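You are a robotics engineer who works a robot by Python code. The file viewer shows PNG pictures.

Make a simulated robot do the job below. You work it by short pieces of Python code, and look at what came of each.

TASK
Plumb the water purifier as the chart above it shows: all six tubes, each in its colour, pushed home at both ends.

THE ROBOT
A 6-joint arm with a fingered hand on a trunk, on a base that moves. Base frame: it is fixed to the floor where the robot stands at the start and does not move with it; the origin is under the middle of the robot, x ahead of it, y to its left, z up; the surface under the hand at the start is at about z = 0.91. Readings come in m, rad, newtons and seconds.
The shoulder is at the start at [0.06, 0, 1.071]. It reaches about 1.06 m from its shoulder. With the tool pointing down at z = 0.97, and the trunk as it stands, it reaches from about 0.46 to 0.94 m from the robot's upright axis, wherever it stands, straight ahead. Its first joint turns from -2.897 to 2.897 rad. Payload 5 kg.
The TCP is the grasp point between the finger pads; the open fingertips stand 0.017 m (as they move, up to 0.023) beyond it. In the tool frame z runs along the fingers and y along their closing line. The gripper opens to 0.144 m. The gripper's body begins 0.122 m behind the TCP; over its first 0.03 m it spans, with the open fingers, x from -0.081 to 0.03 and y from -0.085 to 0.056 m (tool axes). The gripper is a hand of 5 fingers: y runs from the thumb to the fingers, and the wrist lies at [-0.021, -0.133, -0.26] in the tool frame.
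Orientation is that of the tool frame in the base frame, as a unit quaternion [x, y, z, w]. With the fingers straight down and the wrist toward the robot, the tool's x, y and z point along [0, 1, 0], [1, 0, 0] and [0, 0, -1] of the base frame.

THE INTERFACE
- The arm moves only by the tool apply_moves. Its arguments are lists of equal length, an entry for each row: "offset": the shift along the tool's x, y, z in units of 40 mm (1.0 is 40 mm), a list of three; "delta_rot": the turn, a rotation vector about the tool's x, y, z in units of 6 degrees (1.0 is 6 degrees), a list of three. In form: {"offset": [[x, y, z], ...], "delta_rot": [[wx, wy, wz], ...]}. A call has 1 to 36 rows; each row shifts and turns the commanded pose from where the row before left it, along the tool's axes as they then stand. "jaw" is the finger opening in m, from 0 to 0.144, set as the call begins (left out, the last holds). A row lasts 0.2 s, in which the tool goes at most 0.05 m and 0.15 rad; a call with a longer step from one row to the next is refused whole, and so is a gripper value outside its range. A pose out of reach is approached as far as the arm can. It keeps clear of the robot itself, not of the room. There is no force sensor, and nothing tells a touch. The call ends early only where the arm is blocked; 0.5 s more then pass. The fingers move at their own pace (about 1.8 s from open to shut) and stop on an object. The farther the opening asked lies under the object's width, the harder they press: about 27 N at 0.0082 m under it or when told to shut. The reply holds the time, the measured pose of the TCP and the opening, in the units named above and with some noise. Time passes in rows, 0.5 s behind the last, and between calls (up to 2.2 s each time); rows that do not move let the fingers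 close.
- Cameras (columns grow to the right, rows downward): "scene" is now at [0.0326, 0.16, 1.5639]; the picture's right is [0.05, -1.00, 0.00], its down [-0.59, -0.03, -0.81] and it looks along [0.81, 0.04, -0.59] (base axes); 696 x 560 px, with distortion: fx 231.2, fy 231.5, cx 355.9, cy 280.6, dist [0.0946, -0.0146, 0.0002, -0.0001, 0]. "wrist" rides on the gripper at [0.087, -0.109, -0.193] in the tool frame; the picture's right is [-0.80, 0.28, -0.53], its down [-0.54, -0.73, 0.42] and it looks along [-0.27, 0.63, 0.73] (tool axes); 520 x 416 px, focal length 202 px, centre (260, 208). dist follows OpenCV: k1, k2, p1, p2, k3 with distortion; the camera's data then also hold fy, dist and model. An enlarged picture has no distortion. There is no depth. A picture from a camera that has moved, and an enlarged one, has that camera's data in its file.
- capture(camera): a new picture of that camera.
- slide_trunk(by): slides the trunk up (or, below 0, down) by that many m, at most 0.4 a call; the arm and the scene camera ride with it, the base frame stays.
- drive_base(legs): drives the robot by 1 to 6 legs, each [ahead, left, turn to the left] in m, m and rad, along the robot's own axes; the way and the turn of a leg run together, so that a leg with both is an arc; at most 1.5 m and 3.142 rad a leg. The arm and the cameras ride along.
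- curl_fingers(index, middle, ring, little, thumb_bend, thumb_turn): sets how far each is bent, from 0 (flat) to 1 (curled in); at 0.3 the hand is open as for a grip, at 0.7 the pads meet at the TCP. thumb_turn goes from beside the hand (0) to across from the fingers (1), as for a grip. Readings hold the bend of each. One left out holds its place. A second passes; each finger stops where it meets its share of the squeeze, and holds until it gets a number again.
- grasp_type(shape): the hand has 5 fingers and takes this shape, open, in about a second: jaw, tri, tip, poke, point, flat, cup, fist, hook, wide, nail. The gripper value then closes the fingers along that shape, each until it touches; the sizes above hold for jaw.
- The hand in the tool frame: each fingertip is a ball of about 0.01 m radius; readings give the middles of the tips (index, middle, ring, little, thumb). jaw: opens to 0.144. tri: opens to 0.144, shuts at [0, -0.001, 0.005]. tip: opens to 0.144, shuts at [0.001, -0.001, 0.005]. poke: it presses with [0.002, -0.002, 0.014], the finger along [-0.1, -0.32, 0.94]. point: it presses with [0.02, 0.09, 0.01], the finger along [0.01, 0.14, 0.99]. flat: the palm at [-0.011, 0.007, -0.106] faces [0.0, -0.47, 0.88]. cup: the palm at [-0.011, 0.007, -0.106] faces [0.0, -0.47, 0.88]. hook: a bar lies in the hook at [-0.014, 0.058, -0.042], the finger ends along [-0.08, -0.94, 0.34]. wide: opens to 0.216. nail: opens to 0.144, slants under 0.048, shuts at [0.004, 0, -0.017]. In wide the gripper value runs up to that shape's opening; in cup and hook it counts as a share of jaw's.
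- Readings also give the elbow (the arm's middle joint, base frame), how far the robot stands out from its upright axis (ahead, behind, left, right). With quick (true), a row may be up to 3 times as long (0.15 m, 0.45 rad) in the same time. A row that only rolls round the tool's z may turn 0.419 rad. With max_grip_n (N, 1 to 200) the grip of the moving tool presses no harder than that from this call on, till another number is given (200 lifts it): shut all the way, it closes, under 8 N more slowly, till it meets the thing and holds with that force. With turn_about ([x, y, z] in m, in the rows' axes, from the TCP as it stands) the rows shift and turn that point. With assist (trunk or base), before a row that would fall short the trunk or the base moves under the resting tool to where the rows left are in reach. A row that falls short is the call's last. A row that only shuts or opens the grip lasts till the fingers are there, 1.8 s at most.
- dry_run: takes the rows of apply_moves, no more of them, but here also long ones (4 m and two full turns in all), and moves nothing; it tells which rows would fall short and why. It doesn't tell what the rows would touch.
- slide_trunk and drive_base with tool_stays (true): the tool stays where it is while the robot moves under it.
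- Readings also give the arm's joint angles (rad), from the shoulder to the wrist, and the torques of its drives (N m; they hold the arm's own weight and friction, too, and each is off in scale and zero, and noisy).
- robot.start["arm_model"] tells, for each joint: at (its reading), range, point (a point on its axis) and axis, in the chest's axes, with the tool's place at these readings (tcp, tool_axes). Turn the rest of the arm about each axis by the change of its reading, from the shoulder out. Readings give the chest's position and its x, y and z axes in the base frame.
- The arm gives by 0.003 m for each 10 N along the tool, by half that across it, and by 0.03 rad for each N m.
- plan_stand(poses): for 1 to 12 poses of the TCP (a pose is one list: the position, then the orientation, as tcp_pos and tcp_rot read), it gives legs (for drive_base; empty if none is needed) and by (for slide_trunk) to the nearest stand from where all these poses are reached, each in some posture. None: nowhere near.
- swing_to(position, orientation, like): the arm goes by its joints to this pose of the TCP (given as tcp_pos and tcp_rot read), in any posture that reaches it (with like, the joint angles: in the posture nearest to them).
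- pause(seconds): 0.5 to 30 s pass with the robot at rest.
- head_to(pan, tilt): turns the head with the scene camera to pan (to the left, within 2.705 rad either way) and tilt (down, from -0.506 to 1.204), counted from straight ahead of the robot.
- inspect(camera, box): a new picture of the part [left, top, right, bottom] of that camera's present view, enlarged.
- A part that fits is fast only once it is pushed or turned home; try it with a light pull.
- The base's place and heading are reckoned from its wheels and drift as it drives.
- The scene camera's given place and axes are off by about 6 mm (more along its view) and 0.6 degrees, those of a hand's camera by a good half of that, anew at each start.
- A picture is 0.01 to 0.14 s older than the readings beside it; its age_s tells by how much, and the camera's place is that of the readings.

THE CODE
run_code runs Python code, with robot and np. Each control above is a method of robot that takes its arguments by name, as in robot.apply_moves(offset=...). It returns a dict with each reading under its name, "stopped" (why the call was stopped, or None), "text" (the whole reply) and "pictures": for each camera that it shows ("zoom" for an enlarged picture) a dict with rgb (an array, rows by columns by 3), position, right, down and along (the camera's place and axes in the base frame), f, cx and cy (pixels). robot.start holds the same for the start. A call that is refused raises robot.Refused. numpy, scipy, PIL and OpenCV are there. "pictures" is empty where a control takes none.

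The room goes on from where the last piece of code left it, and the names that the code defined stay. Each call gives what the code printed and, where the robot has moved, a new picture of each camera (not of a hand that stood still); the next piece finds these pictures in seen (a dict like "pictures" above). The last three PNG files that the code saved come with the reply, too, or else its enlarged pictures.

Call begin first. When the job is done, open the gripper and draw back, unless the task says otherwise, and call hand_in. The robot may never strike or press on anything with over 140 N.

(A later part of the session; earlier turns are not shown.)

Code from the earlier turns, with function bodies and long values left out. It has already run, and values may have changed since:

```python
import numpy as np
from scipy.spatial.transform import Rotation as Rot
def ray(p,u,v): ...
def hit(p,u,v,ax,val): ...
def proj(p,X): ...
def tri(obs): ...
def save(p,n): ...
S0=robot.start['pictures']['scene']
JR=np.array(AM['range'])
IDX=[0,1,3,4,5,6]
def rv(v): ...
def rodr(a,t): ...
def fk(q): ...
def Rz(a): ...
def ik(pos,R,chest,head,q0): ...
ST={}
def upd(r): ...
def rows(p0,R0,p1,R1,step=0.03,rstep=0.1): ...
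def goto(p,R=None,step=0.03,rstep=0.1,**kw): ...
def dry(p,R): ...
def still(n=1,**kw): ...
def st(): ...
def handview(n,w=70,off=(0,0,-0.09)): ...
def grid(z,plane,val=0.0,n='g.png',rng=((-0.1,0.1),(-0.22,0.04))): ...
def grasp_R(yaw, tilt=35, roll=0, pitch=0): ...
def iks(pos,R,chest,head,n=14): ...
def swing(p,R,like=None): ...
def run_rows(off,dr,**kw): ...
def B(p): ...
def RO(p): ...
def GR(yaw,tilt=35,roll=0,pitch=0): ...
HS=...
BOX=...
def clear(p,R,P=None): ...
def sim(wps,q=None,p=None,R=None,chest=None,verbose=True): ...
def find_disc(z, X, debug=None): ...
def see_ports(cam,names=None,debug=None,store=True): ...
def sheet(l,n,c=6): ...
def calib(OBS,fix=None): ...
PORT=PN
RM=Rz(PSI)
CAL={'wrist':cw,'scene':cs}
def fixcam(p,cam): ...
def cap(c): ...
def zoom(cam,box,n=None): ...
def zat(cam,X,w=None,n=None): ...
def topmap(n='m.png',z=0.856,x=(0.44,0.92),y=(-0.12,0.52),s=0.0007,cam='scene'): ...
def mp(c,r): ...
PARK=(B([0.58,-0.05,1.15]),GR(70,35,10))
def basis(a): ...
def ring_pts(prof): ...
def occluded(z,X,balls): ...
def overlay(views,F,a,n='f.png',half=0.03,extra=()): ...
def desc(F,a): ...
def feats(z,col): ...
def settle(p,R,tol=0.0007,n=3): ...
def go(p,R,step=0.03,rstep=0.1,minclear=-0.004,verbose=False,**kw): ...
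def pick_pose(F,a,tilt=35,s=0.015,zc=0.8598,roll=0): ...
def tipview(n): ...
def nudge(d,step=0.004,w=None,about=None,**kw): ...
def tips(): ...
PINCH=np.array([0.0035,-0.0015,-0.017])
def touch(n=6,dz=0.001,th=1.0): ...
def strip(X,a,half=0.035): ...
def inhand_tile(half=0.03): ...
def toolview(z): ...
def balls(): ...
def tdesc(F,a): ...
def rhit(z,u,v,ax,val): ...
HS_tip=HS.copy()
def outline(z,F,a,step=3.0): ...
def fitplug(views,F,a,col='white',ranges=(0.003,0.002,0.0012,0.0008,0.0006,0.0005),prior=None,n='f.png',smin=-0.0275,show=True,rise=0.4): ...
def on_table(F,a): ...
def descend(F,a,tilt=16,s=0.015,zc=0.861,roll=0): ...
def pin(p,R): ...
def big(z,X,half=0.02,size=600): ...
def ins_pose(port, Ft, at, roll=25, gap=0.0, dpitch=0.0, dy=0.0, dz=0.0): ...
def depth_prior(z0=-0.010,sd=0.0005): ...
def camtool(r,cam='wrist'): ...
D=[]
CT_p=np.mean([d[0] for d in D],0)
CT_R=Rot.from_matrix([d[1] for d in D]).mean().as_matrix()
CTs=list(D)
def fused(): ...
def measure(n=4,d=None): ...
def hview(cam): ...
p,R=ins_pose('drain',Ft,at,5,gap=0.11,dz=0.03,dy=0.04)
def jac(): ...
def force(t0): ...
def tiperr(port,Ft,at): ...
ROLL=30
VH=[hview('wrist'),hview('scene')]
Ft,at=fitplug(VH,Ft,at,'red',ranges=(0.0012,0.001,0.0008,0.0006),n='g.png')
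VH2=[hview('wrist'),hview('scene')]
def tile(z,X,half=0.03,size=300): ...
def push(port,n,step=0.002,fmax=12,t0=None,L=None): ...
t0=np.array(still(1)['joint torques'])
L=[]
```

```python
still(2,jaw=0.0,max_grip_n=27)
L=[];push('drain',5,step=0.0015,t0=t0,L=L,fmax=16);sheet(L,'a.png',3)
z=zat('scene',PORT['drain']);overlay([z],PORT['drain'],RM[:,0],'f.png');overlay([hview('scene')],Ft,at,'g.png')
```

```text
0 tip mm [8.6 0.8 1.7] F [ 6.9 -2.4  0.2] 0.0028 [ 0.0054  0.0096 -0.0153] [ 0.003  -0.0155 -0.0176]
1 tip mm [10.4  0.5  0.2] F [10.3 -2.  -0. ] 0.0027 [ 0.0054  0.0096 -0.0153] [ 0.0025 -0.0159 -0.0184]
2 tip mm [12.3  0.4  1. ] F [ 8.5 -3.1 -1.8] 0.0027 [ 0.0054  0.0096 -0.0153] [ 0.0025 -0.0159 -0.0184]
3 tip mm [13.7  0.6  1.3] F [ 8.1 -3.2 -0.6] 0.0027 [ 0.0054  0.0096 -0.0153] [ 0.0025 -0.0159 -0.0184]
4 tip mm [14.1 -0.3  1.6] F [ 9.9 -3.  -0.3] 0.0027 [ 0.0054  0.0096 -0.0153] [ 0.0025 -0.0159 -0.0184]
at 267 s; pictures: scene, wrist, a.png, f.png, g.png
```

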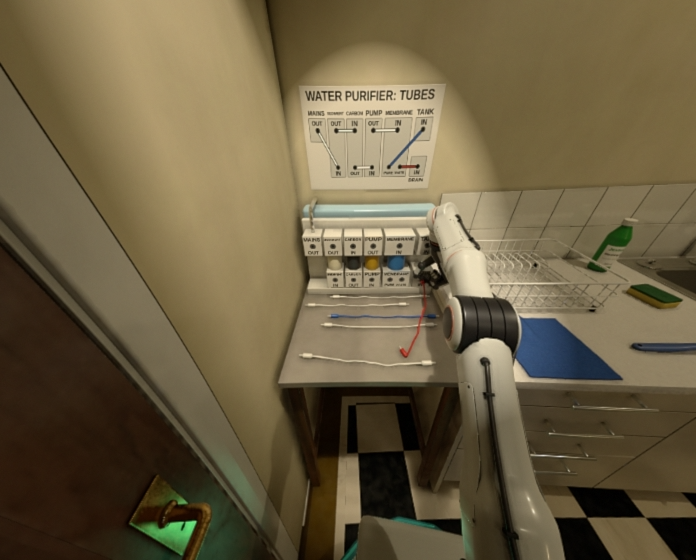

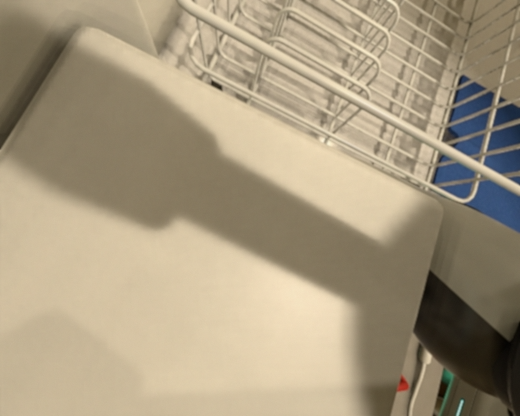

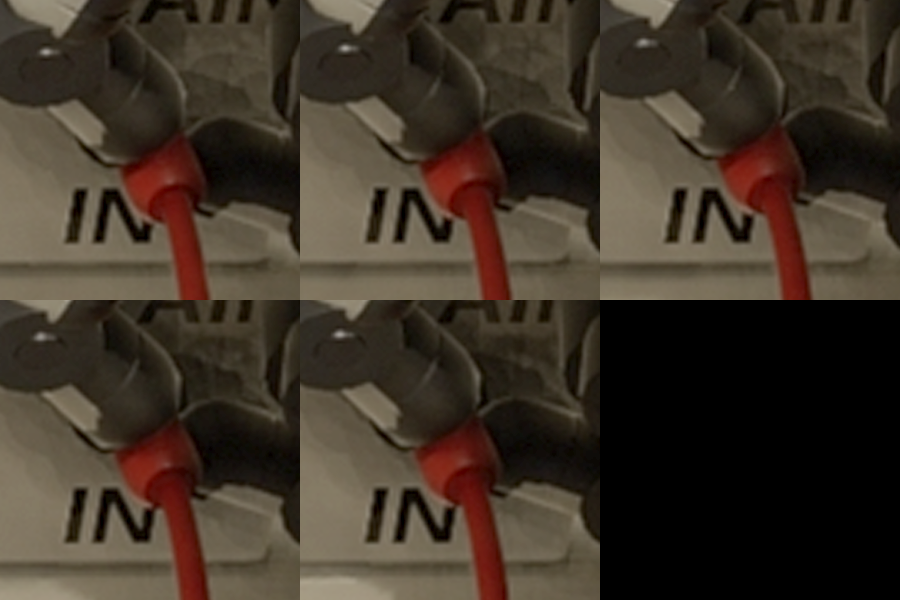

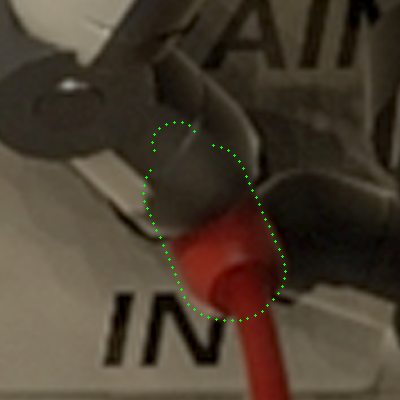

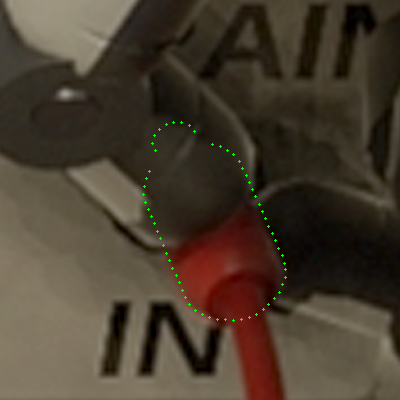

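```python
L=[];push('drain',2,step=0.0012,t0=t0,L=L,fmax=15)
push('drain',5,step=-0.0012,t0=t0,L=L,fmax=30);sheet(L,'a.png',4)
z=zat('scene',PORT['drain']);overlay([z],PORT['drain'],RM[:,0],'f.png')
```

```text
0 tip mm [16.8 -0.5  0.7] F [ 5.  -2.4 -0.5] 0.0025 [ 0.0056  0.0106 -0.0156] [ 0.0002 -0.0163 -0.0177]
1 tip mm [17.  -0.6  0.6] F [ 9.9 -2.7 -1.1] 0.0026 [ 0.0056  0.0106 -0.0156] [ 0.0002 -0.0163 -0.0177]
0 tip mm [17.  -0.5  0.7] F [ 6.9 -1.5  1.7] 0.0026 [ 0.0056  0.0106 -0.0156] [ 0.0002 -0.0163 -0.0177]
1 tip mm [16.9 -0.5  0.7] F [ 2.7 -2.   1.6] 0.0024 [ 0.0056  0.0106 -0.0156] [ 0.0002 -0.0163 -0.0177]
2 tip mm [14.8  0.2  0.5] F [ 6.8 -1.1  3.5] 0.0016 [ 0.0087  0.0098 -0.0151] [ 0.0009 -0.0155 -0.017 ]
3 tip mm [14.7  0.4 -0.3] F [-0.8 -1.8  0.2] 0.0019 [ 0.006   0.01   -0.0148] [ 0.0014 -0.0164 -0.0162]
4 tip mm [15.1  0.4 -0.2] F [-7.9 -0.4 -0.1] 0.0019 [ 0.0049  0.0101 -0.0147] [ 0.0006 -0.0169 -0.0176]
at 274 s; pictures: scene, wrist, a.png, f.png
```

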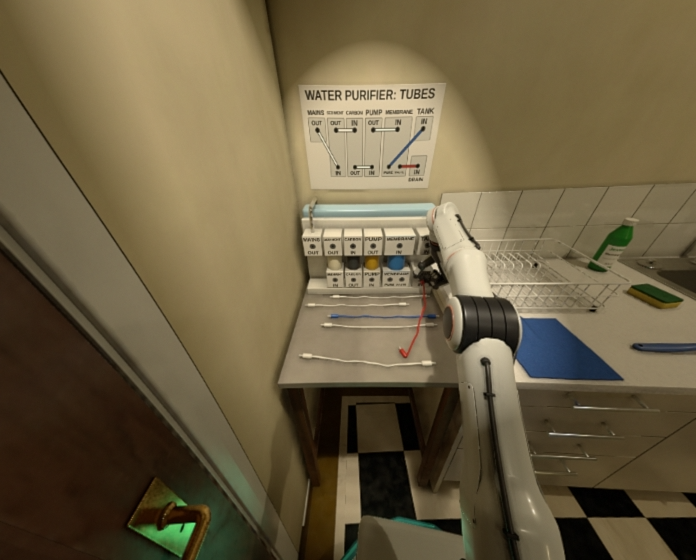

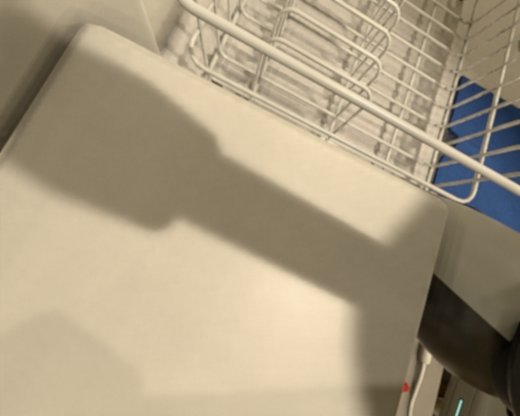

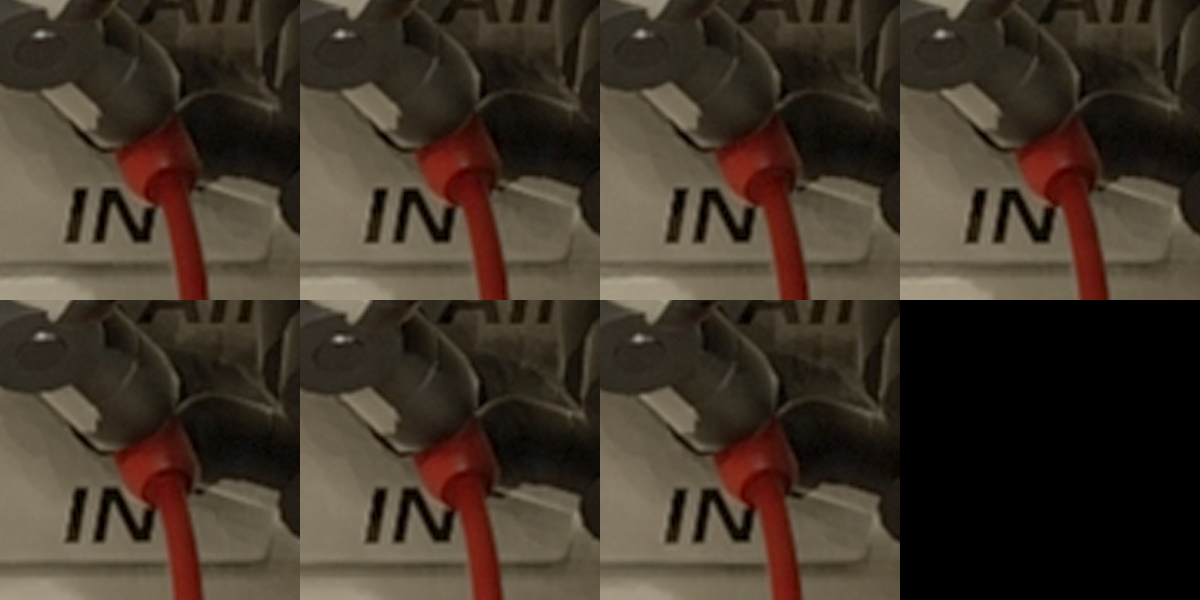

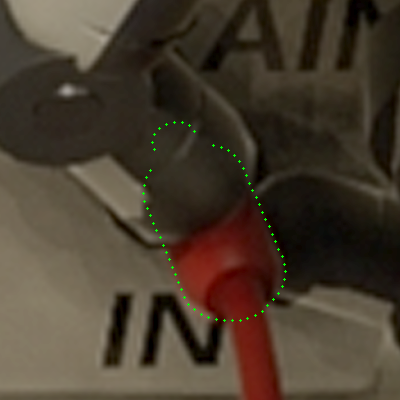

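```python
nudge(B([0.0012,0,0]));r=still(3,jaw=0.024,max_grip_n=5);print(r['opening'],*tips())
up=-ST['R'][:,2];up=up-(up@RM[:,0])*RM[:,0];up/=np.linalg.norm(up)
nudge(B([-0.008,0,0])+0.002*up);nudge(B([-0.015,0,0])+0.025*up,step=0.008);nudge(B([-0.08,0.0,0.03]),step=0.015)
go(*pin([0.74,0.06,1.03],GR(10,30,35)));still(2)
V=[zat('scene',PORT['drain']),zat('wrist',PORT['drain'])];overlay(V,PORT['drain'],RM[:,0],'f.png')
sheet([big(z,PORT['drain'],0.035,500)[0] for z in V],'a.png',2)
```

```text
0.0244 [ 0.0031  0.023  -0.0151] [ 0.0027 -0.0239 -0.0178]
at 281 s; pictures: scene, wrist, f.png, a.png
```

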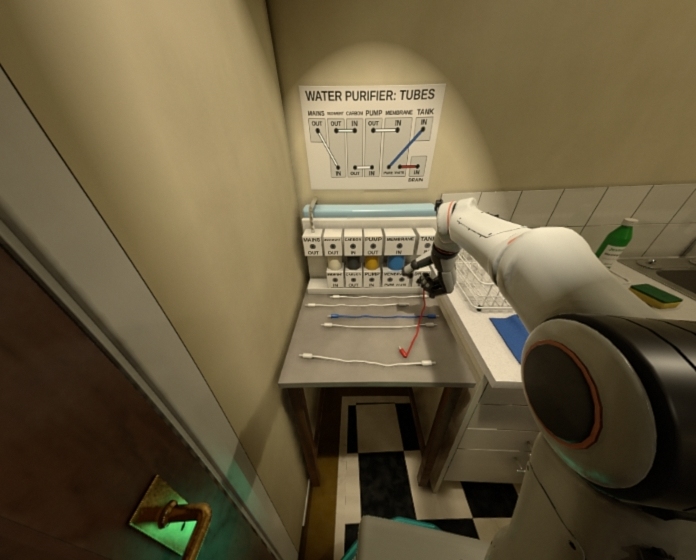

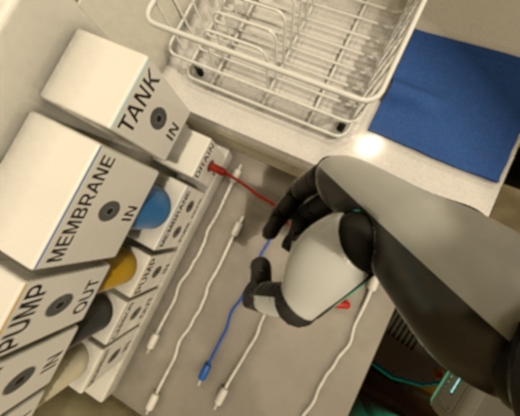

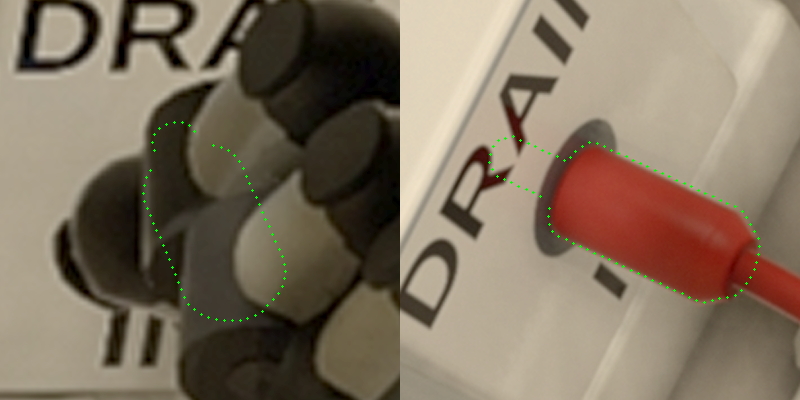

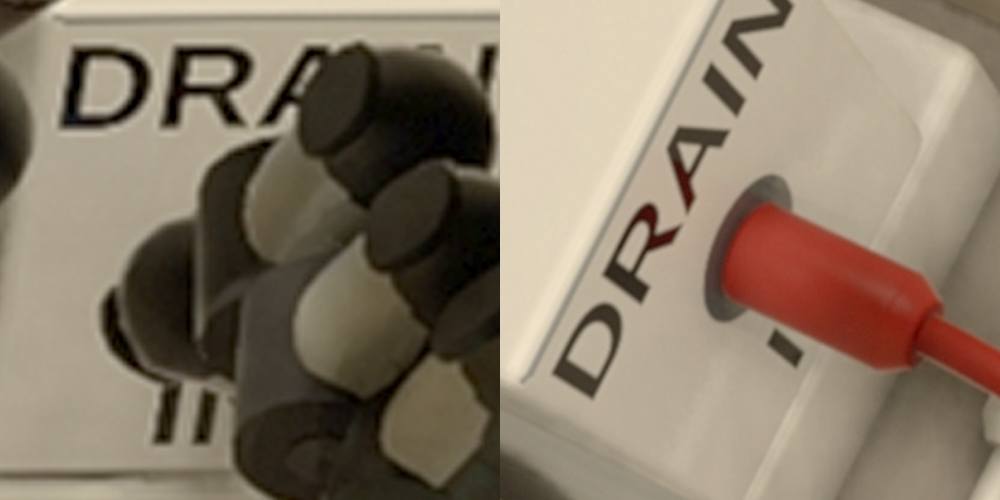

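```python
go(*pin([0.72,0.12,1.05],GR(45,25,15)));go(*pin([0.74,0.33,0.98],GR(90,20,0)),verbose=True);still(2)
Sw=cap('wrist');Ss=cap('scene')
Z1=zoom('wrist',[130,0,350,176],'a.png');Z2=zoom('scene',[255,160,395,400],'b.png')
```

```text
q [-0.4   0.22  0.    1.67  0.04  0.64  0.08] err 0.000 dq 0.10 min|q6| 0.64 margin 0.85 [(0.085, 'blocks', 'iMCP'), (0.121, 'table', 'tIP')]
at 286 s; pictures: scene, wrist, a.png, b.png
```

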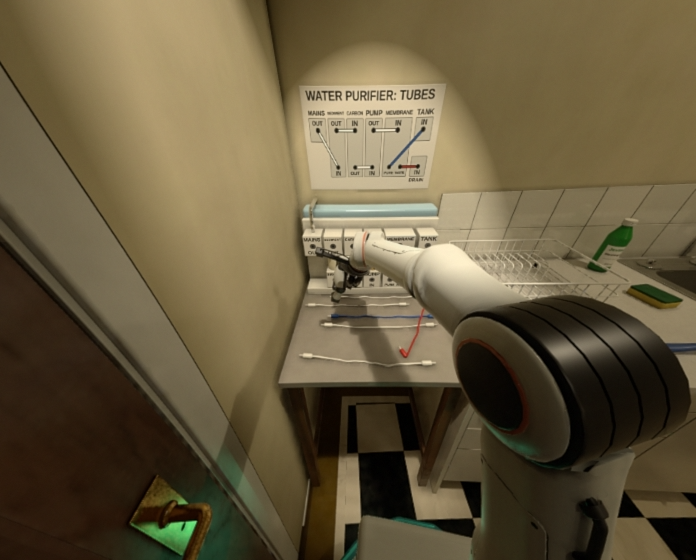

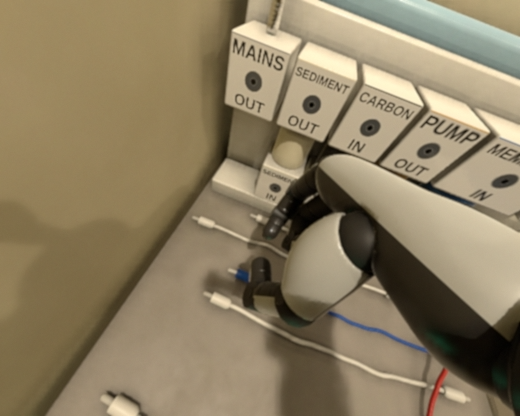

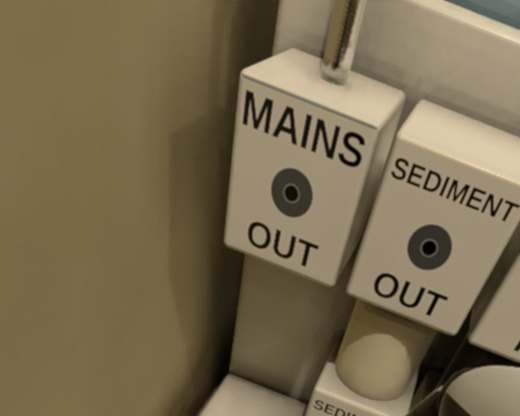

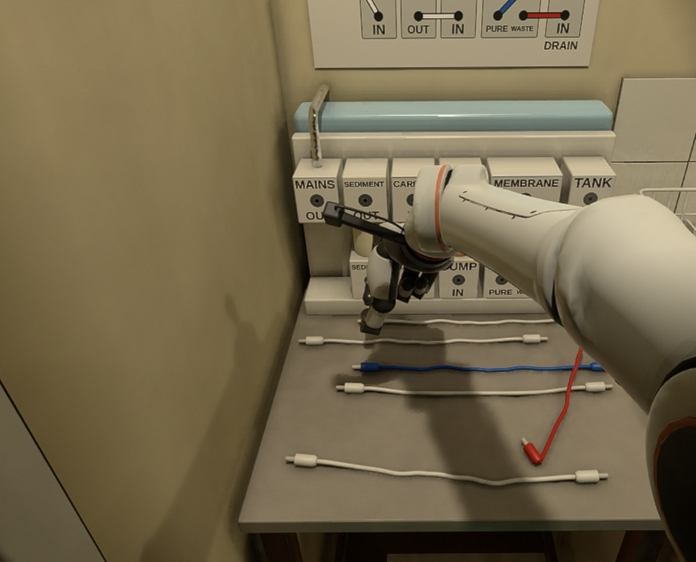

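```python
for u,v in [(270,10),(283,95)]: print(rhit(Z2,u,v,0,1.075),rhit(Z2,u,v,0,1.09))
# door frame edge and floor line from the start picture
S0c=fixcam(S0,'scene')
for (u,v) in [(0,225),(150,372),(280,530)]:
    o,d=ray(S0c,u,v);print(RO(o),RO(d))
for (u,v) in [(0,103),(130,305),(245,497)]:
    o,d=ray(Ss,u,v);print(RO(o),RO(d))
def line2(p,pts):
    o=RO(p['position'])[:2];ds=[RO(ray(p,u,v)[1])[:2] for u,v in pts];d=np.mean([x/np.linalg.norm(x) for x in ds],0);return o,d
o1,d1=line2(S0c,[(0,225),(150,372)]);o2,d2=line2(Ss,[(0,103),(130,305)]);t=np.linalg.solve(np.array([d1,-d2]).T,o2-o1);print('frame edge',o1+t[0]*d1)
F=B([0.815,0.447,0.8565]);F,a=fitplug([zat('wrist',F),zat('scene',F)],F,B([0,1,0]),prior=on_table);print(desc(F,a))
```

```text
[1.075  0.4912 1.318 ] [1.09   0.4947 1.3159]
[1.075  0.4891 1.1856] [1.09   0.4926 1.1815]
[0.0503 0.1564 1.5674] [ 0.6209  0.7472 -0.2369]
[0.0503 0.1564 1.5674] [ 0.4972  0.5747 -0.65  ]
[0.0503 0.1564 1.5674] [ 0.1824  0.1971 -0.9633]
[0.1021 0.2606 1.4514] [0.6718 0.7408 0.0016]
[0.1021 0.2606 1.4514] [ 0.5755  0.6692 -0.47  ]
[0.1021 0.2606 1.4514] [ 0.2492  0.3188 -0.9145]
frame edge [1.0144 1.2936]
F [0.8141 0.4463 0.8564] yaw 90.0 pitch -0.4
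at 286 s; pictures: f.png
```

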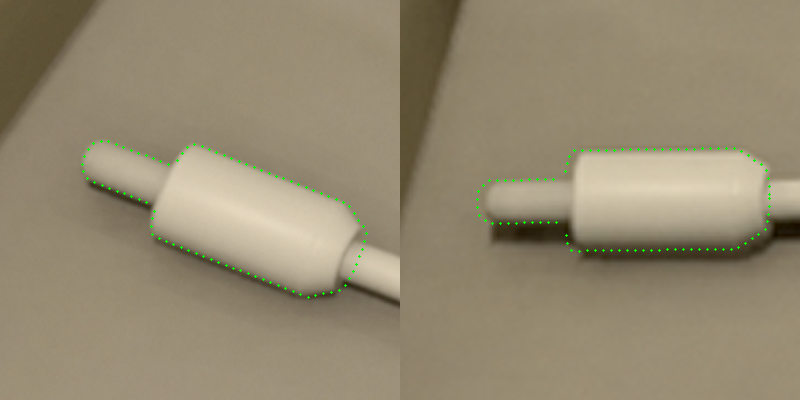

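```python
BOX['wall']=([-2,0.484,0],[2,1,3])
def touch(n=8,dz=0.001,th=0.9,verbose=False):
    r0=still(1);t0=np.array(r0['joint torques']);f0=np.r_[tips()]
    for i in range(n):
        nudge([0,0,-dz]);r=still(1);f=force(t0);df=np.abs(np.r_[tips()]-f0).max()
        if verbose or df>0.0009 or f[2]<-3 or i==n-1: print('touch',i,RO(fused()[0]+ST['R']@PINCH),f.round(1),round(df,4))
        if df>0.0009 or f[2]<-3: return True
    return False
def descend(F,a,tilt=16,s=0.0165,zc=0.861,roll=-1.5,hi=0.03):
    pg,Rg=pick_pose(F,a,tilt=tilt,s=s,zc=zc,roll=roll)
    go(pg+[0,0,hi],Rg,verbose=True);measure(2,[0,0,0.0015]);go(pg+[0,0,0.004],Rg,step=0.008,verbose=True)
    touch(7);return pg,Rg
def grip(lift=0.016):
    r=still(1,jaw=0.0,max_grip_n=5);r=still(3);print('shut',r['opening'],*tips());L=[inhand_tile()]
    r=nudge([0,0,lift],step=0.004);r=still(1);print('lifted',r['opening'],*tips());L.append(inhand_tile());sheet(L,'a.png',2)
    i,t=tips();return i[1]-t[1]>0.022
still(2,jaw=0.026,max_grip_n=5)
pg,Rg=descend(F,a,19)
print(grip())
```

```text
q [-0.54  0.56  0.    1.41 -0.13  0.5   0.38] err 0.000 dq 0.06 min|q6| 0.50 margin 0.92 [(0.012, 'wall', 'cam'), (0.013, 'blocks', 'iPIP')]
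q [-0.54  0.59  0.    1.44 -0.12  0.44  0.4 ] err 0.000 dq 0.07 min|q6| 0.44 margin 1.13 [(0.005, 'table', 'tIP'), (0.012, 'wall', 'cam')]
touch 1 [0.8152 0.4292 0.8622] [-0.5 -0.3  0.3] 0.0014
shut 0.0071 [ 0.0048  0.0134 -0.0149] [ 0.0027 -0.0182 -0.0186]
lifted 0.0069 [ 0.0048  0.0134 -0.0149] [ 0.0027 -0.0182 -0.0186]
True
at 298 s; pictures: scene, wrist, a.png
```

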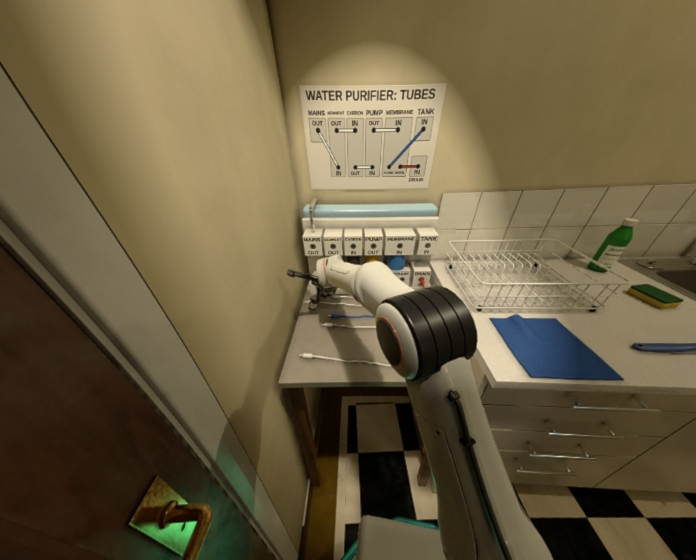

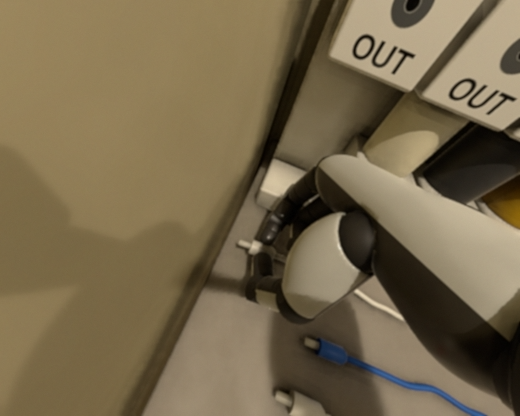

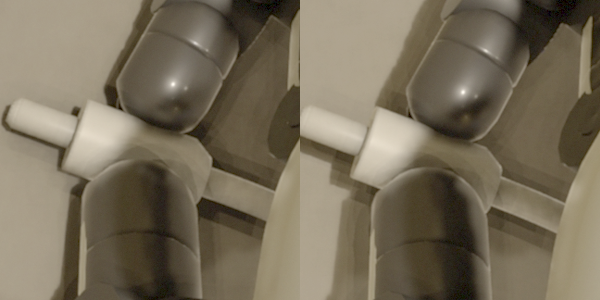

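```python
still(1,jaw=0.0,max_grip_n=10)
W=[pin([0.805,0.42,0.92],GR(90,19,0)),pin([0.655,0.405,0.92],GR(108,19,0)),pin([0.655,0.41,0.865],GR(108,19,0))]
ok,_=sim(W)
for w in W: go(*w,step=0.012)
r=still(2,jaw=0.026,max_grip_n=5);nudge([0,0,0.05],step=0.012)
go(*pin([0.66,0.25,1.05],GR(90,25,0)));go(*PARK);topmap()
```

```text
q [-0.53  0.51  0.    1.4  -0.12  0.6   0.33] err 0.000 dq 0.06 min|q6| 0.53 margin 1.16 [(0.016, 'blocks', 'iMCP'), (0.017, 'wall', 'cam')]
q [-0.52  0.18  0.    1.87  0.38  0.54 -0.36] err 0.000 dq 0.12 min|q6| 0.52 margin 0.70 [(0.031, 'wall', 'cam'), (0.044, 'blocks', 'iMCP')]
q [-0.52  0.25  0.    1.92  0.57  0.41 -0.48] err 0.000 dq 0.10 min|q6| 0.41 margin 0.65 [(0.006, 'table', 'itip'), (0.051, 'wall', 'iDIP')]
at 314 s; pictures: scene, wrist, m.png
```

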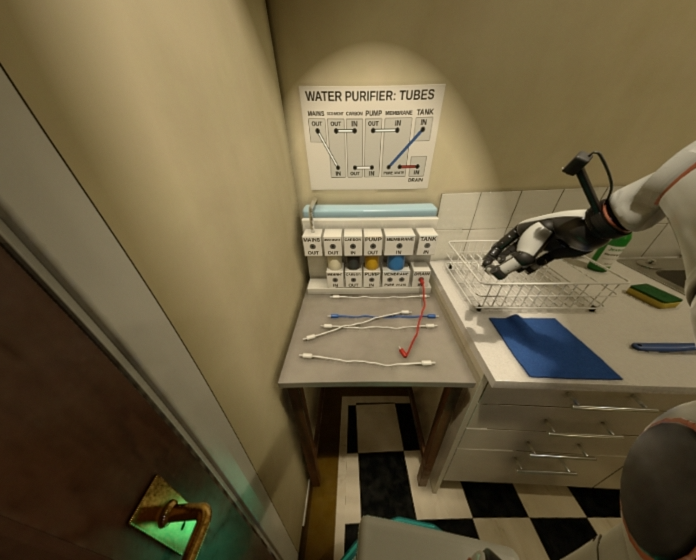

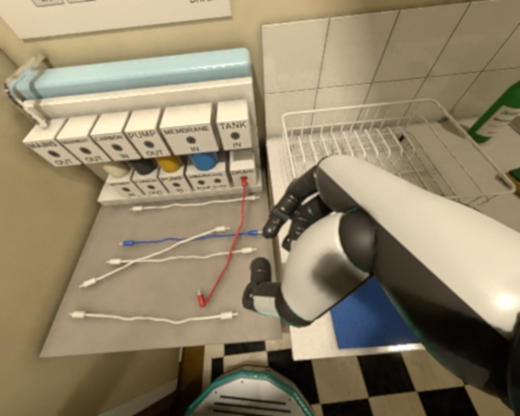

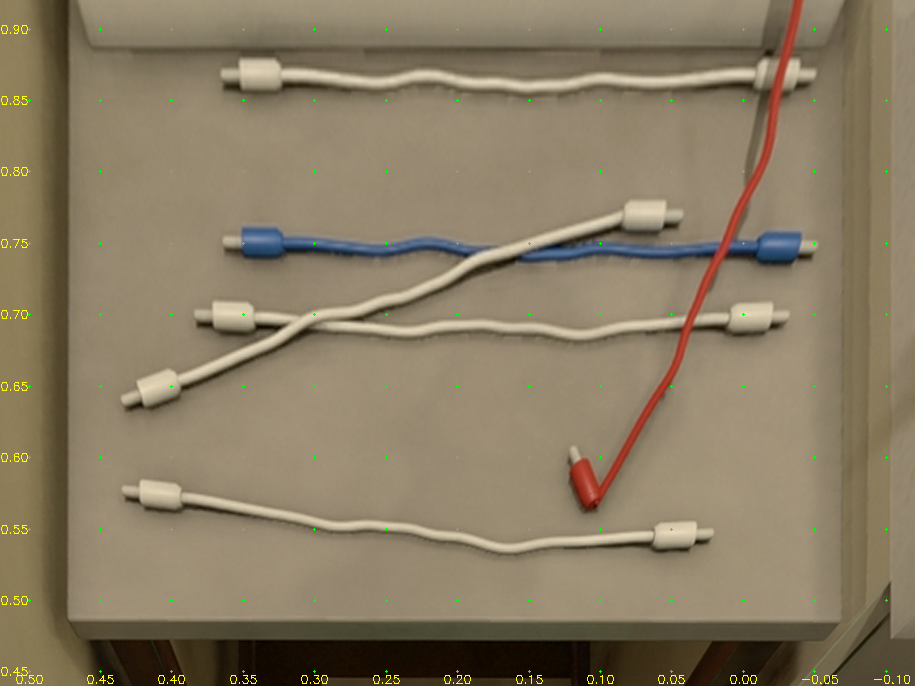

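```python
HS_nail=HS.copy()
upd(robot.grasp_type(shape='tip'));r=still(3,jaw=0.0,max_grip_n=10);print(r['opening'],*tips())
HS_tip2=HS_nail.copy();HS_tip2[:8]=HS_tip[:8];HS_tip2[0,1]=0.007;HS_tip2[4,1]=-0.008;HS=HS_tip2
TIP=np.array([0.001,0,0.005])
def tp(p,R): return B(p)-R@TIP,R
Rq=GR(5,36,15)
W=[tp([0.70,0.25,1.03],GR(40,36,15)),tp([0.82,0.338,0.92],Rq),tp([0.877,0.338,0.885],Rq),tp([0.877,0.338,0.872],Rq),tp([0.871,0.338,0.866],Rq),tp([0.825,0.338,0.866],Rq)]
ok,_=sim(W)
if ok:
    go(*W[0]);go(*W[1]);measure(2);go(*W[2],step=0.01);measure(2);print(RO(ST['p']+ST['R']@TIP))
    X=B([0.868,0.338,0.8565]);sheet([big(zat(c,X),X,0.05,500)[0] for c in ('scene','wrist')],'a.png',2)
```

```text
0.0 [0.0021 0.0071 0.0061] [-0.0002 -0.0115  0.0045]
q [-0.4  -0.08  0.    1.86 -0.49  0.84  1.35] err 0.000 dq 0.19 min|q6| 0.83 margin 0.66 [(0.114, 'rack', 'lPIP'), (0.16, 'blocks', 'iPIP')]
q [-0.67  0.53  0.    1.36 -1.06  1.27  2.24] err 0.000 dq 0.21 min|q6| 0.85 margin 0.73 [(0.025, 'wall', 'j6'), (0.058, 'table', 'itip')]
q [-0.63  0.71  0.    1.16 -1.05  1.25  2.2 ] err 0.000 dq 0.07 min|q6| 1.25 margin 0.77 [(0.0, 'plinth', 'itip'), (0.002, 'blocks', 'itip')]
q [-0.63  0.72  0.    1.17 -1.05  1.23  2.22] err 0.000 dq 0.03 min|q6| 1.23 margin 0.78 [(-0.0, 'plinth', 'itip'), (0.002, 'blocks', 'itip')]
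q [-0.63  0.71  0.    1.21 -1.05  1.21  2.25] err 0.000 dq 0.04 min|q6| 1.21 margin 0.75 [(0.004, 'table', 'itip'), (0.006, 'plinth', 'itip')]
q [-0.67  0.58  0.    1.4  -1.07  1.17  2.35] err 0.000 dq 0.10 min|q6| 1.17 margin 0.65 [(0.004, 'table', 'itip'), (0.025, 'wall', 'j6')]
[0.8765 0.3379 0.8858]
at 332 s; pictures: scene, wrist, a.png
```

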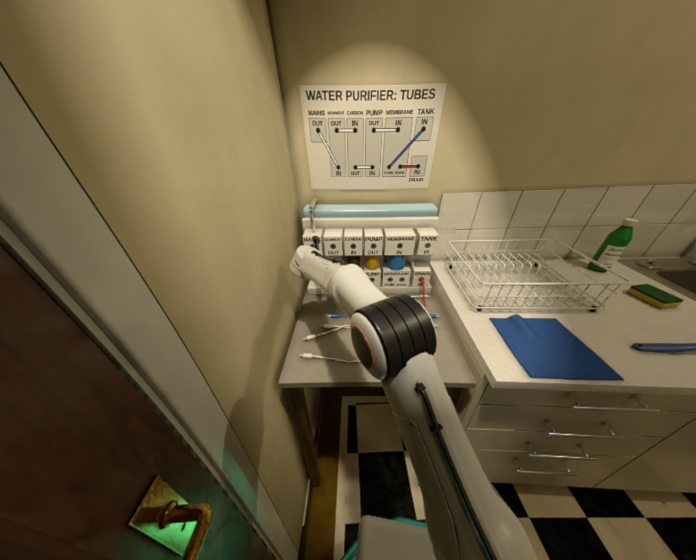

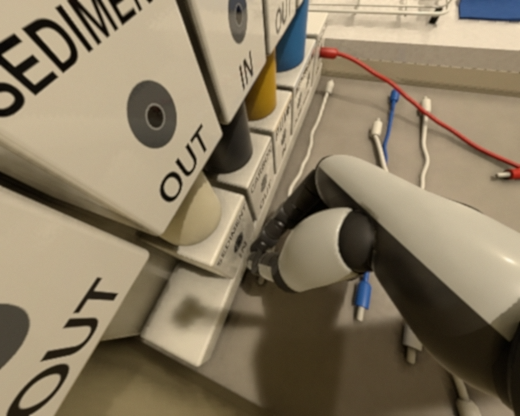

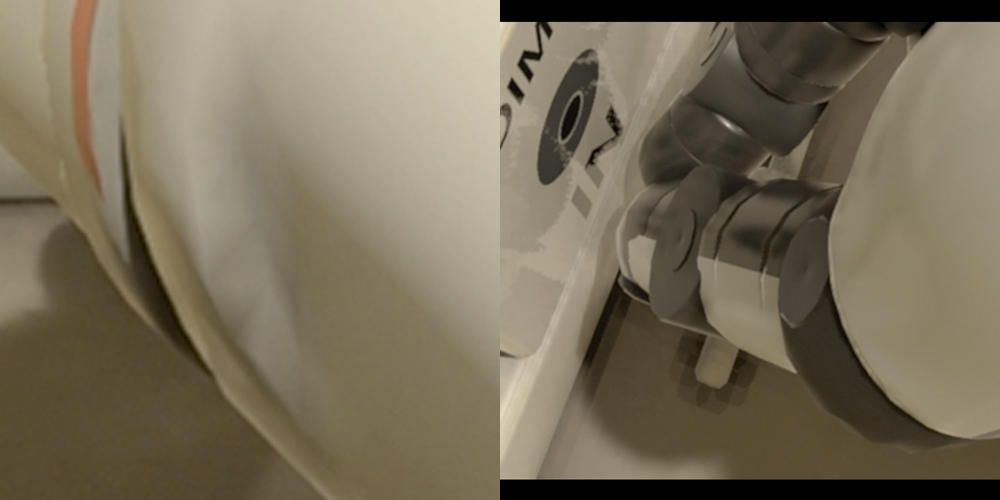

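```python
t0=np.array(still(1)['joint torques'])
for d in [[0,0,-0.006],[0,0,-0.005],[0,0,-0.003],[-0.002,0,-0.002],[-0.003,0,-0.002],[-0.004,0,-0.002],[-0.01,0,0],[-0.032,0,0]]:
    nudge(B(d));still(1);f=force(t0);print(RO(fused()[0]+ST['R']@TIP),f.round(1),*tips())
    if np.linalg.norm(f)>12: break
nudge(B([0.004,0,0.004]));nudge([0,0,0.04],step=0.012)
go(*tp([0.75,0.28,0.99],GR(45,30,15)));upd(robot.grasp_type(shape='nail'));HS=HS_nail;still(2,jaw=0.026,max_grip_n=5)
go(*pin([0.79,0.29,0.95],GR(90,22,0)));still(1)
X=B([0.81,0.338,0.8565]);sheet([big(zat(c,X),X,0.07,500)[0] for c in ('scene','wrist')],'a.png',2)
```

```text
[0.8763 0.3392 0.8796] [-0.5  0.1  0.3] [0.0021 0.0071 0.0061] [ 0.     -0.0102  0.0046]
[0.8764 0.3382 0.8751] [-0.4 -0.1  0.2] [0.0021 0.0071 0.0061] [ 0.     -0.0102  0.0046]
[0.8765 0.3381 0.8715] [-1.1 -0.1  0.7] [0.0021 0.0071 0.0061] [ 0.     -0.0102  0.0046]
[0.8745 0.338  0.8683] [-0.2  0.3 -2.6] [0.0021 0.0071 0.0061] [-0.0002 -0.011   0.004 ]
[0.8711 0.338  0.8688] [ 0.1  0.3 -4.6] [0.0034 0.0054 0.0062] [-0.0002 -0.011   0.004 ]
[0.8675 0.3383 0.8658] [ 0.  -0.2 -0.4] [0.0017 0.0058 0.0058] [ 0.0004 -0.0111  0.0047]
[0.8575 0.3381 0.8659] [ 0.2 -0.2 -1.2] [0.0029 0.0063 0.0058] [-0.0003 -0.0109  0.0054]
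[0.8253 0.3369 0.8661] [ 0.8 -0.3 -3. ] [0.0029 0.0062 0.0069] [-0.0016 -0.0116  0.0047]
at 355 s; pictures: scene, wrist, a.png
```

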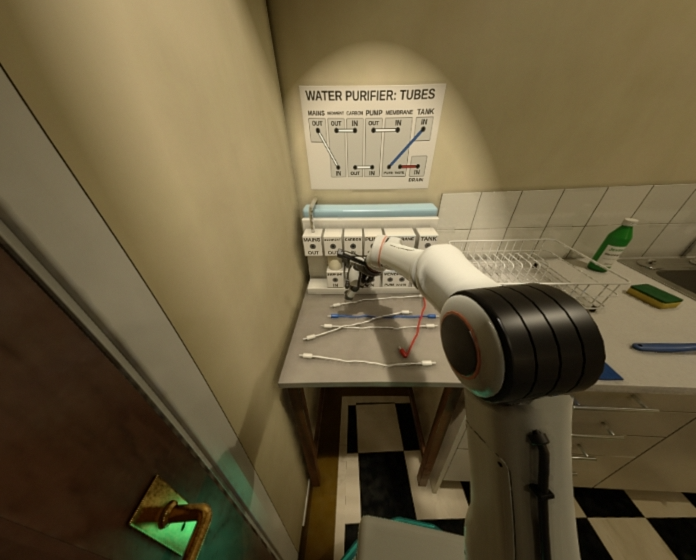

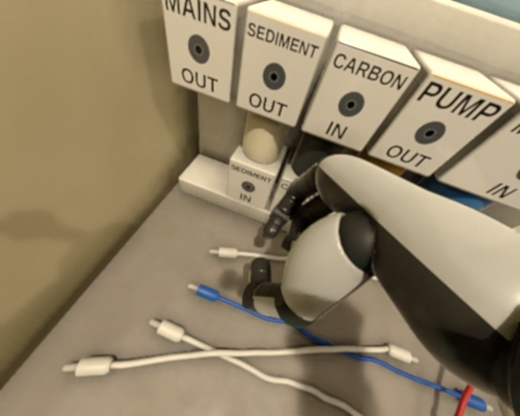

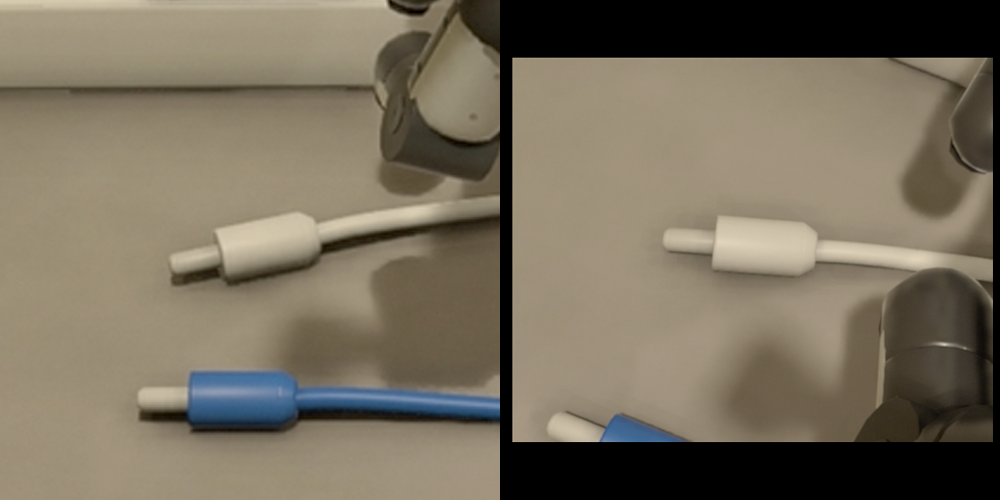

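```python
F=B([0.806,0.347,0.8565]);F,a=fitplug([zat('wrist',F),zat('scene',F)],F,B([-0.26,0.96,0]),prior=on_table);print(desc(F,a))
still(2,jaw=0.023,max_grip_n=5)
pg,Rg=pick_pose(F,a,tilt=18,s=0.0165,zc=0.861,roll=-1.5)
go(pg+[0,0,0.025],Rg,verbose=True);measure(2,[0,0,0.0015]);go(pg+[0,0,0.013],Rg,step=0.008,verbose=True)
touch(9,dz=0.0015,verbose=True)
sheet([big(zat(c,F,w=58),F+B([-0.025,-0.015,0]),0.06,500)[0] for c in ('scene','wrist')],'a.png',2)
```

```text
F [0.8085 0.348  0.8564] yaw 108.5 pitch 0.7
q [-0.31  0.56  0.    1.41  0.46  0.7  -0.65] err 0.000 dq 0.14 min|q6| 0.64 margin 1.02 [(-0.006, 'blocks', 'lMCP'), (0.026, 'table', 'tIP')]
q [-0.31  0.57  0.    1.43  0.48  0.68 -0.67] err 0.000 dq 0.03 min|q6| 0.68 margin 1.14 [(-0.006, 'blocks', 'lMCP'), (0.014, 'table', 'tIP')]
touch 0 [0.8134 0.3299 0.8723] [-0.5 -0.  -0.4] 0.0008
touch 1 [0.8134 0.3308 0.8709] [-1.8 -0.1 -0.4] 0.0017
at 363 s; pictures: scene, wrist, f.png, a.png
```

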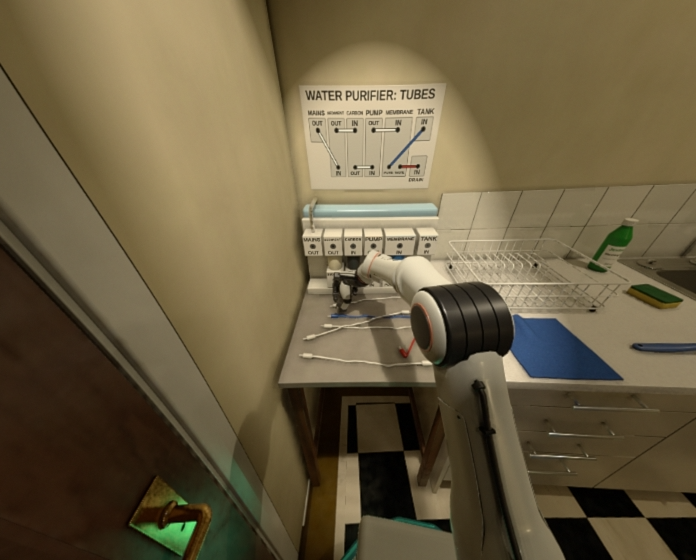

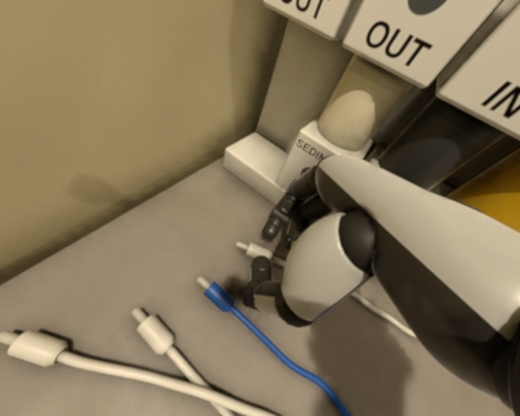

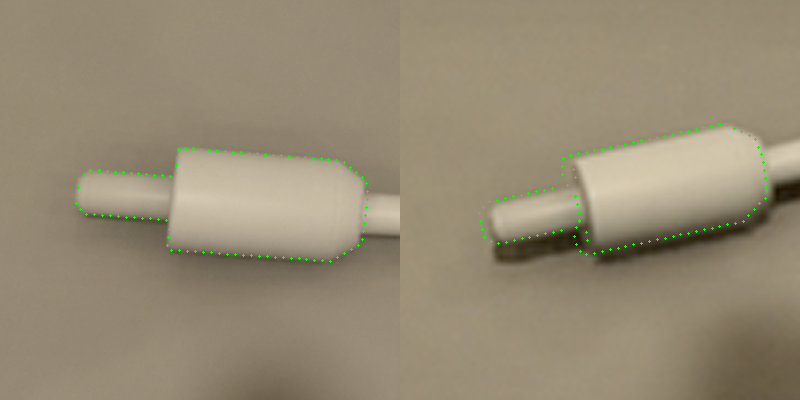

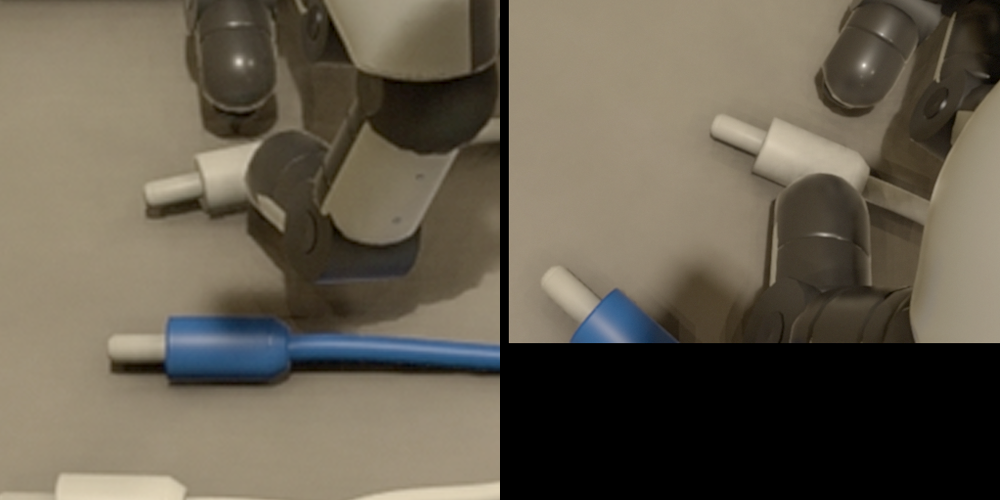

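```python
def sim(wps,q=None,p=None,R=None,chest=None,verbose=True):
    q=ST['q'].copy() if q is None else np.array(q,float);p=ST['p'] if p is None else p;R=ST['R'] if R is None else R;chest=ST['chest'] if chest is None else chest
    ok=True;ST['minclear']=(9,)
    for (p1,R1) in wps:
        p1=np.array(p1);w=Rot.from_matrix(R.T@R1).as_rotvec();n=int(max(1,np.ceil(np.linalg.norm(p1-p)/0.03),np.ceil(np.linalg.norm(w)/0.1)))
        worst={};emax=0;dq=0;m6=9;mar=9
        for i in range(1,n+1):
            pi=p+(p1-p)*i/n;Ri=R@rv(w*i/n);qn,e,P=ik(pi,Ri,chest,ST['head'],q)
            dq=max(dq,np.abs(qn-q).max());q=qn;emax=max(emax,e);m6=min(m6,abs(q[5]));mar=min(mar,np.minimum(q-JR[:,0],JR[:,1]-q)[IDX].min())
            for d,a,b in clear(pi,Ri,P):
                if a not in worst or d<worst[a][0]: worst[a]=(d,a,b)
        if emax>0.002 or mar<0.03 or dq>0.7: ok=False
        ST['minclear']=min(ST['minclear'],min(worst.values()))
        if verbose: print('q',q.round(2),'err %.3f dq %.2f min|q6| %.2f margin %.2f'%(emax,dq,m6,mar),sorted(worst.values())[:2])
        p,R=p1,R1
    return ok,q
def go(p,R,step=0.03,rstep=0.1,minclear=0.0,verbose=False,**kw):
    ok,_=sim([(p,R)],verbose=verbose)
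    if not ok or ST['minclear'][0]<minclear:
        sim([(p,R)]);raise RuntimeError('path not ok')
    goto(p,R,step,rstep,**kw)
    if ST['bad']: raise RuntimeError('move fell short')
def touch(n=8,dz=0.001,verbose=False):
    r0=still(1);t0=np.array(r0['joint torques']);f0=np.r_[tips()]
    for i in range(n):
        nudge([0,0,-dz]);r=still(1);f=force(t0);df=np.abs(np.r_[tips()]-f0).max();c=RO(fused()[0]+ST['R']@PINCH)
        hit_=f[2]<-2.5 or (df>0.0009 and c[2]<0.8628)
        if verbose or hit_ or i==n-1: print('touch',i,c,f.round(1),round(df,4))
        if hit_: return True
    return False
print(ST['r']['fingertips'])
c=F-0.0165*a;c[2]=0.870;R=GR(99,18,-1.5);go(c-R@PINCH,R,rstep=0.04,verbose=True);measure(2,[0,0,0.0015])
c[2]=0.866;go(c-R@PINCH,R)
touch(8,verbose=True)
sheet([big(zat(c,F,w=58),F+B([-0.025,-0.015,0]),0.06,500)[0] for c in ('scene','wrist')],'a.png',2)
```

```text
[[0.0024, 0.023, -0.0144], [-0.0129, -0.0046, -0.0671], [-0.0351, -0.0099, -0.078], [-0.0516, -0.0122, -0.0886], [0.0035, -0.0237, -0.0174]]
q [-0.35  0.53  0.    1.51  0.38  0.52 -0.36] err 0.000 dq 0.17 min|q6| 0.52 margin 1.06 [(0.001, 'blocks', 'lMCP'), (0.01, 'table', 'tIP')]
touch 0 [0.8123 0.3328 0.8673] [-0.6 -0.2 -0.5] 0.001
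touch 1 [0.8136 0.3328 0.8666] [ 1.   0.5 -1.9] 0.0011
touch 2 [0.8136 0.3328 0.8657] [-0.   0.4 -1.7] 0.0011
touch 3 [0.8142 0.3329 0.8641] [ 1.6  0.6 -2.3] 0.0011
touch 4 [0.8142 0.3329 0.8641] [ 1.4  0.6 -2.3] 0.0011
touch 5 [0.8134 0.3319 0.8633] [ 0.   0.4 -1.8] 0.0011
touch 6 [0.8137 0.3318 0.8622] [ 0.5  0.7 -3.8] 0.0019
at 373 s; pictures: scene, wrist, a.png
```

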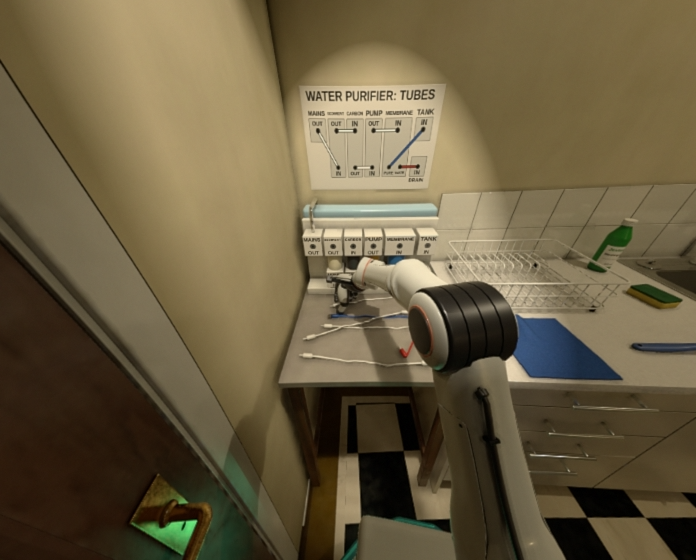

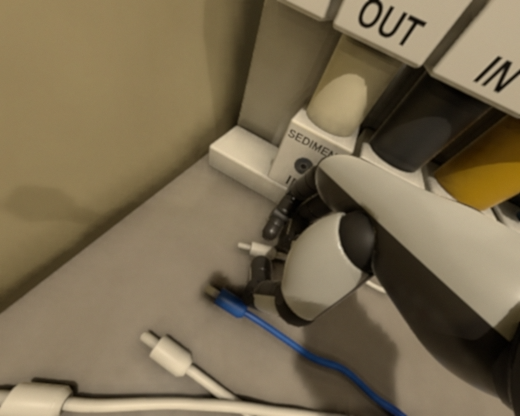

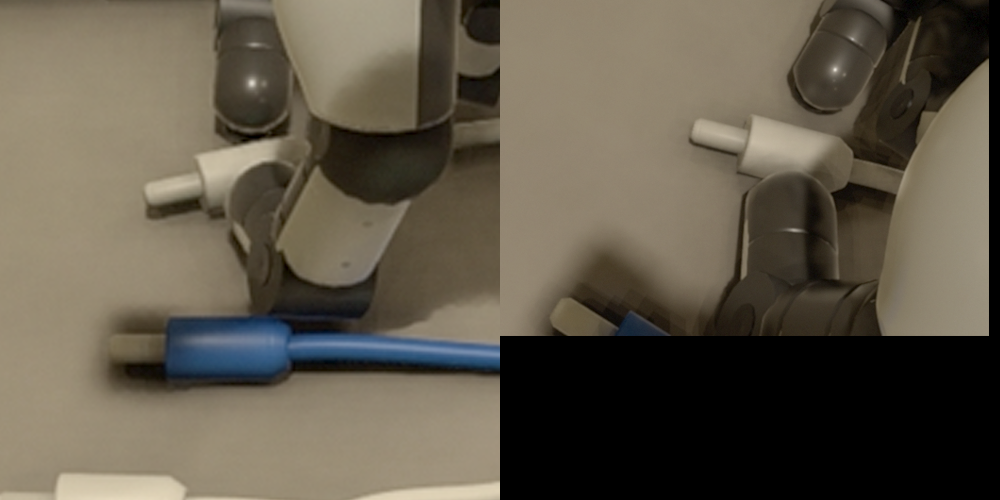

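```python
okg=grip()
if okg:
    still(1,jaw=0.0,max_grip_n=14)
    W=[pin([0.79,0.335,0.91],GR(92,18,0)),pin([0.785,0.35,1.03],GR(90,25,0)),pin([0.785,0.30,1.15],GR(90,38,5)),pin([0.78,0.27,1.23],GR(90,42,10)),pin([0.62,0.27,1.23],GR(90,35,15))]
    ok,_=sim(W)
    if ok:
        for w in W: go(*w,step=0.012,rstep=0.05)
        measure(2);VH=[hview('wrist'),hview('scene')]
        Ft,at=fitplug(VH,[0.0185,-0.003,-0.006],[0.97,-0.03,0.22]);print(tdesc(Ft,at),ST['r']['opening'])
```

```text
shut 0.0094 [ 0.0051  0.0141 -0.0163] [ 0.0034 -0.0175 -0.0177]
lifted 0.0093 [ 0.0051  0.0141 -0.0163] [ 0.0025 -0.0184 -0.0187]
q [-0.4   0.41  0.    1.57  0.1   0.55  0.01] err 0.000 dq 0.18 min|q6| 0.54 margin 1.00 [(0.023, 'blocks', 'iMCP'), (0.033, 'table', 'tIP')]
q [-0.39  0.32  0.    1.43  0.09  0.77  0.03] err 0.000 dq 0.05 min|q6| 0.59 margin 1.02 [(0.036, 'blocks', 'iMCP'), (0.072, 'plinth', 'iDIP')]
q [-0.22  0.33  0.    1.18  0.24  1.17 -0.14] err 0.000 dq 0.08 min|q6| 0.85 margin 1.14 [(0.041, 'blocks', 'iPIP'), (0.11, 'pipe', 'iPIP')]
q [-0.14  0.45  0.    0.82  0.13  1.55 -0.13] err 0.000 dq 0.14 min|q6| 1.29 margin 0.79 [(0.079, 'blocks', 'lPIP'), (0.125, 'plate', 'iPIP')]
q [-0.19  0.01  0.    1.32 -0.01  1.59 -0.14] err 0.000 dq 0.12 min|q6| 1.54 margin 0.90 [(0.135, 'blocks', 'lPIP'), (0.173, 'plate', 'iPIP')]
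tool F [ 0.018   0.0002 -0.0046] a [0.9549 0.1413 0.261 ] tilt 15.3 side 8.1 0.0063
at 394 s; pictures: scene, wrist, a.png, f.png
```

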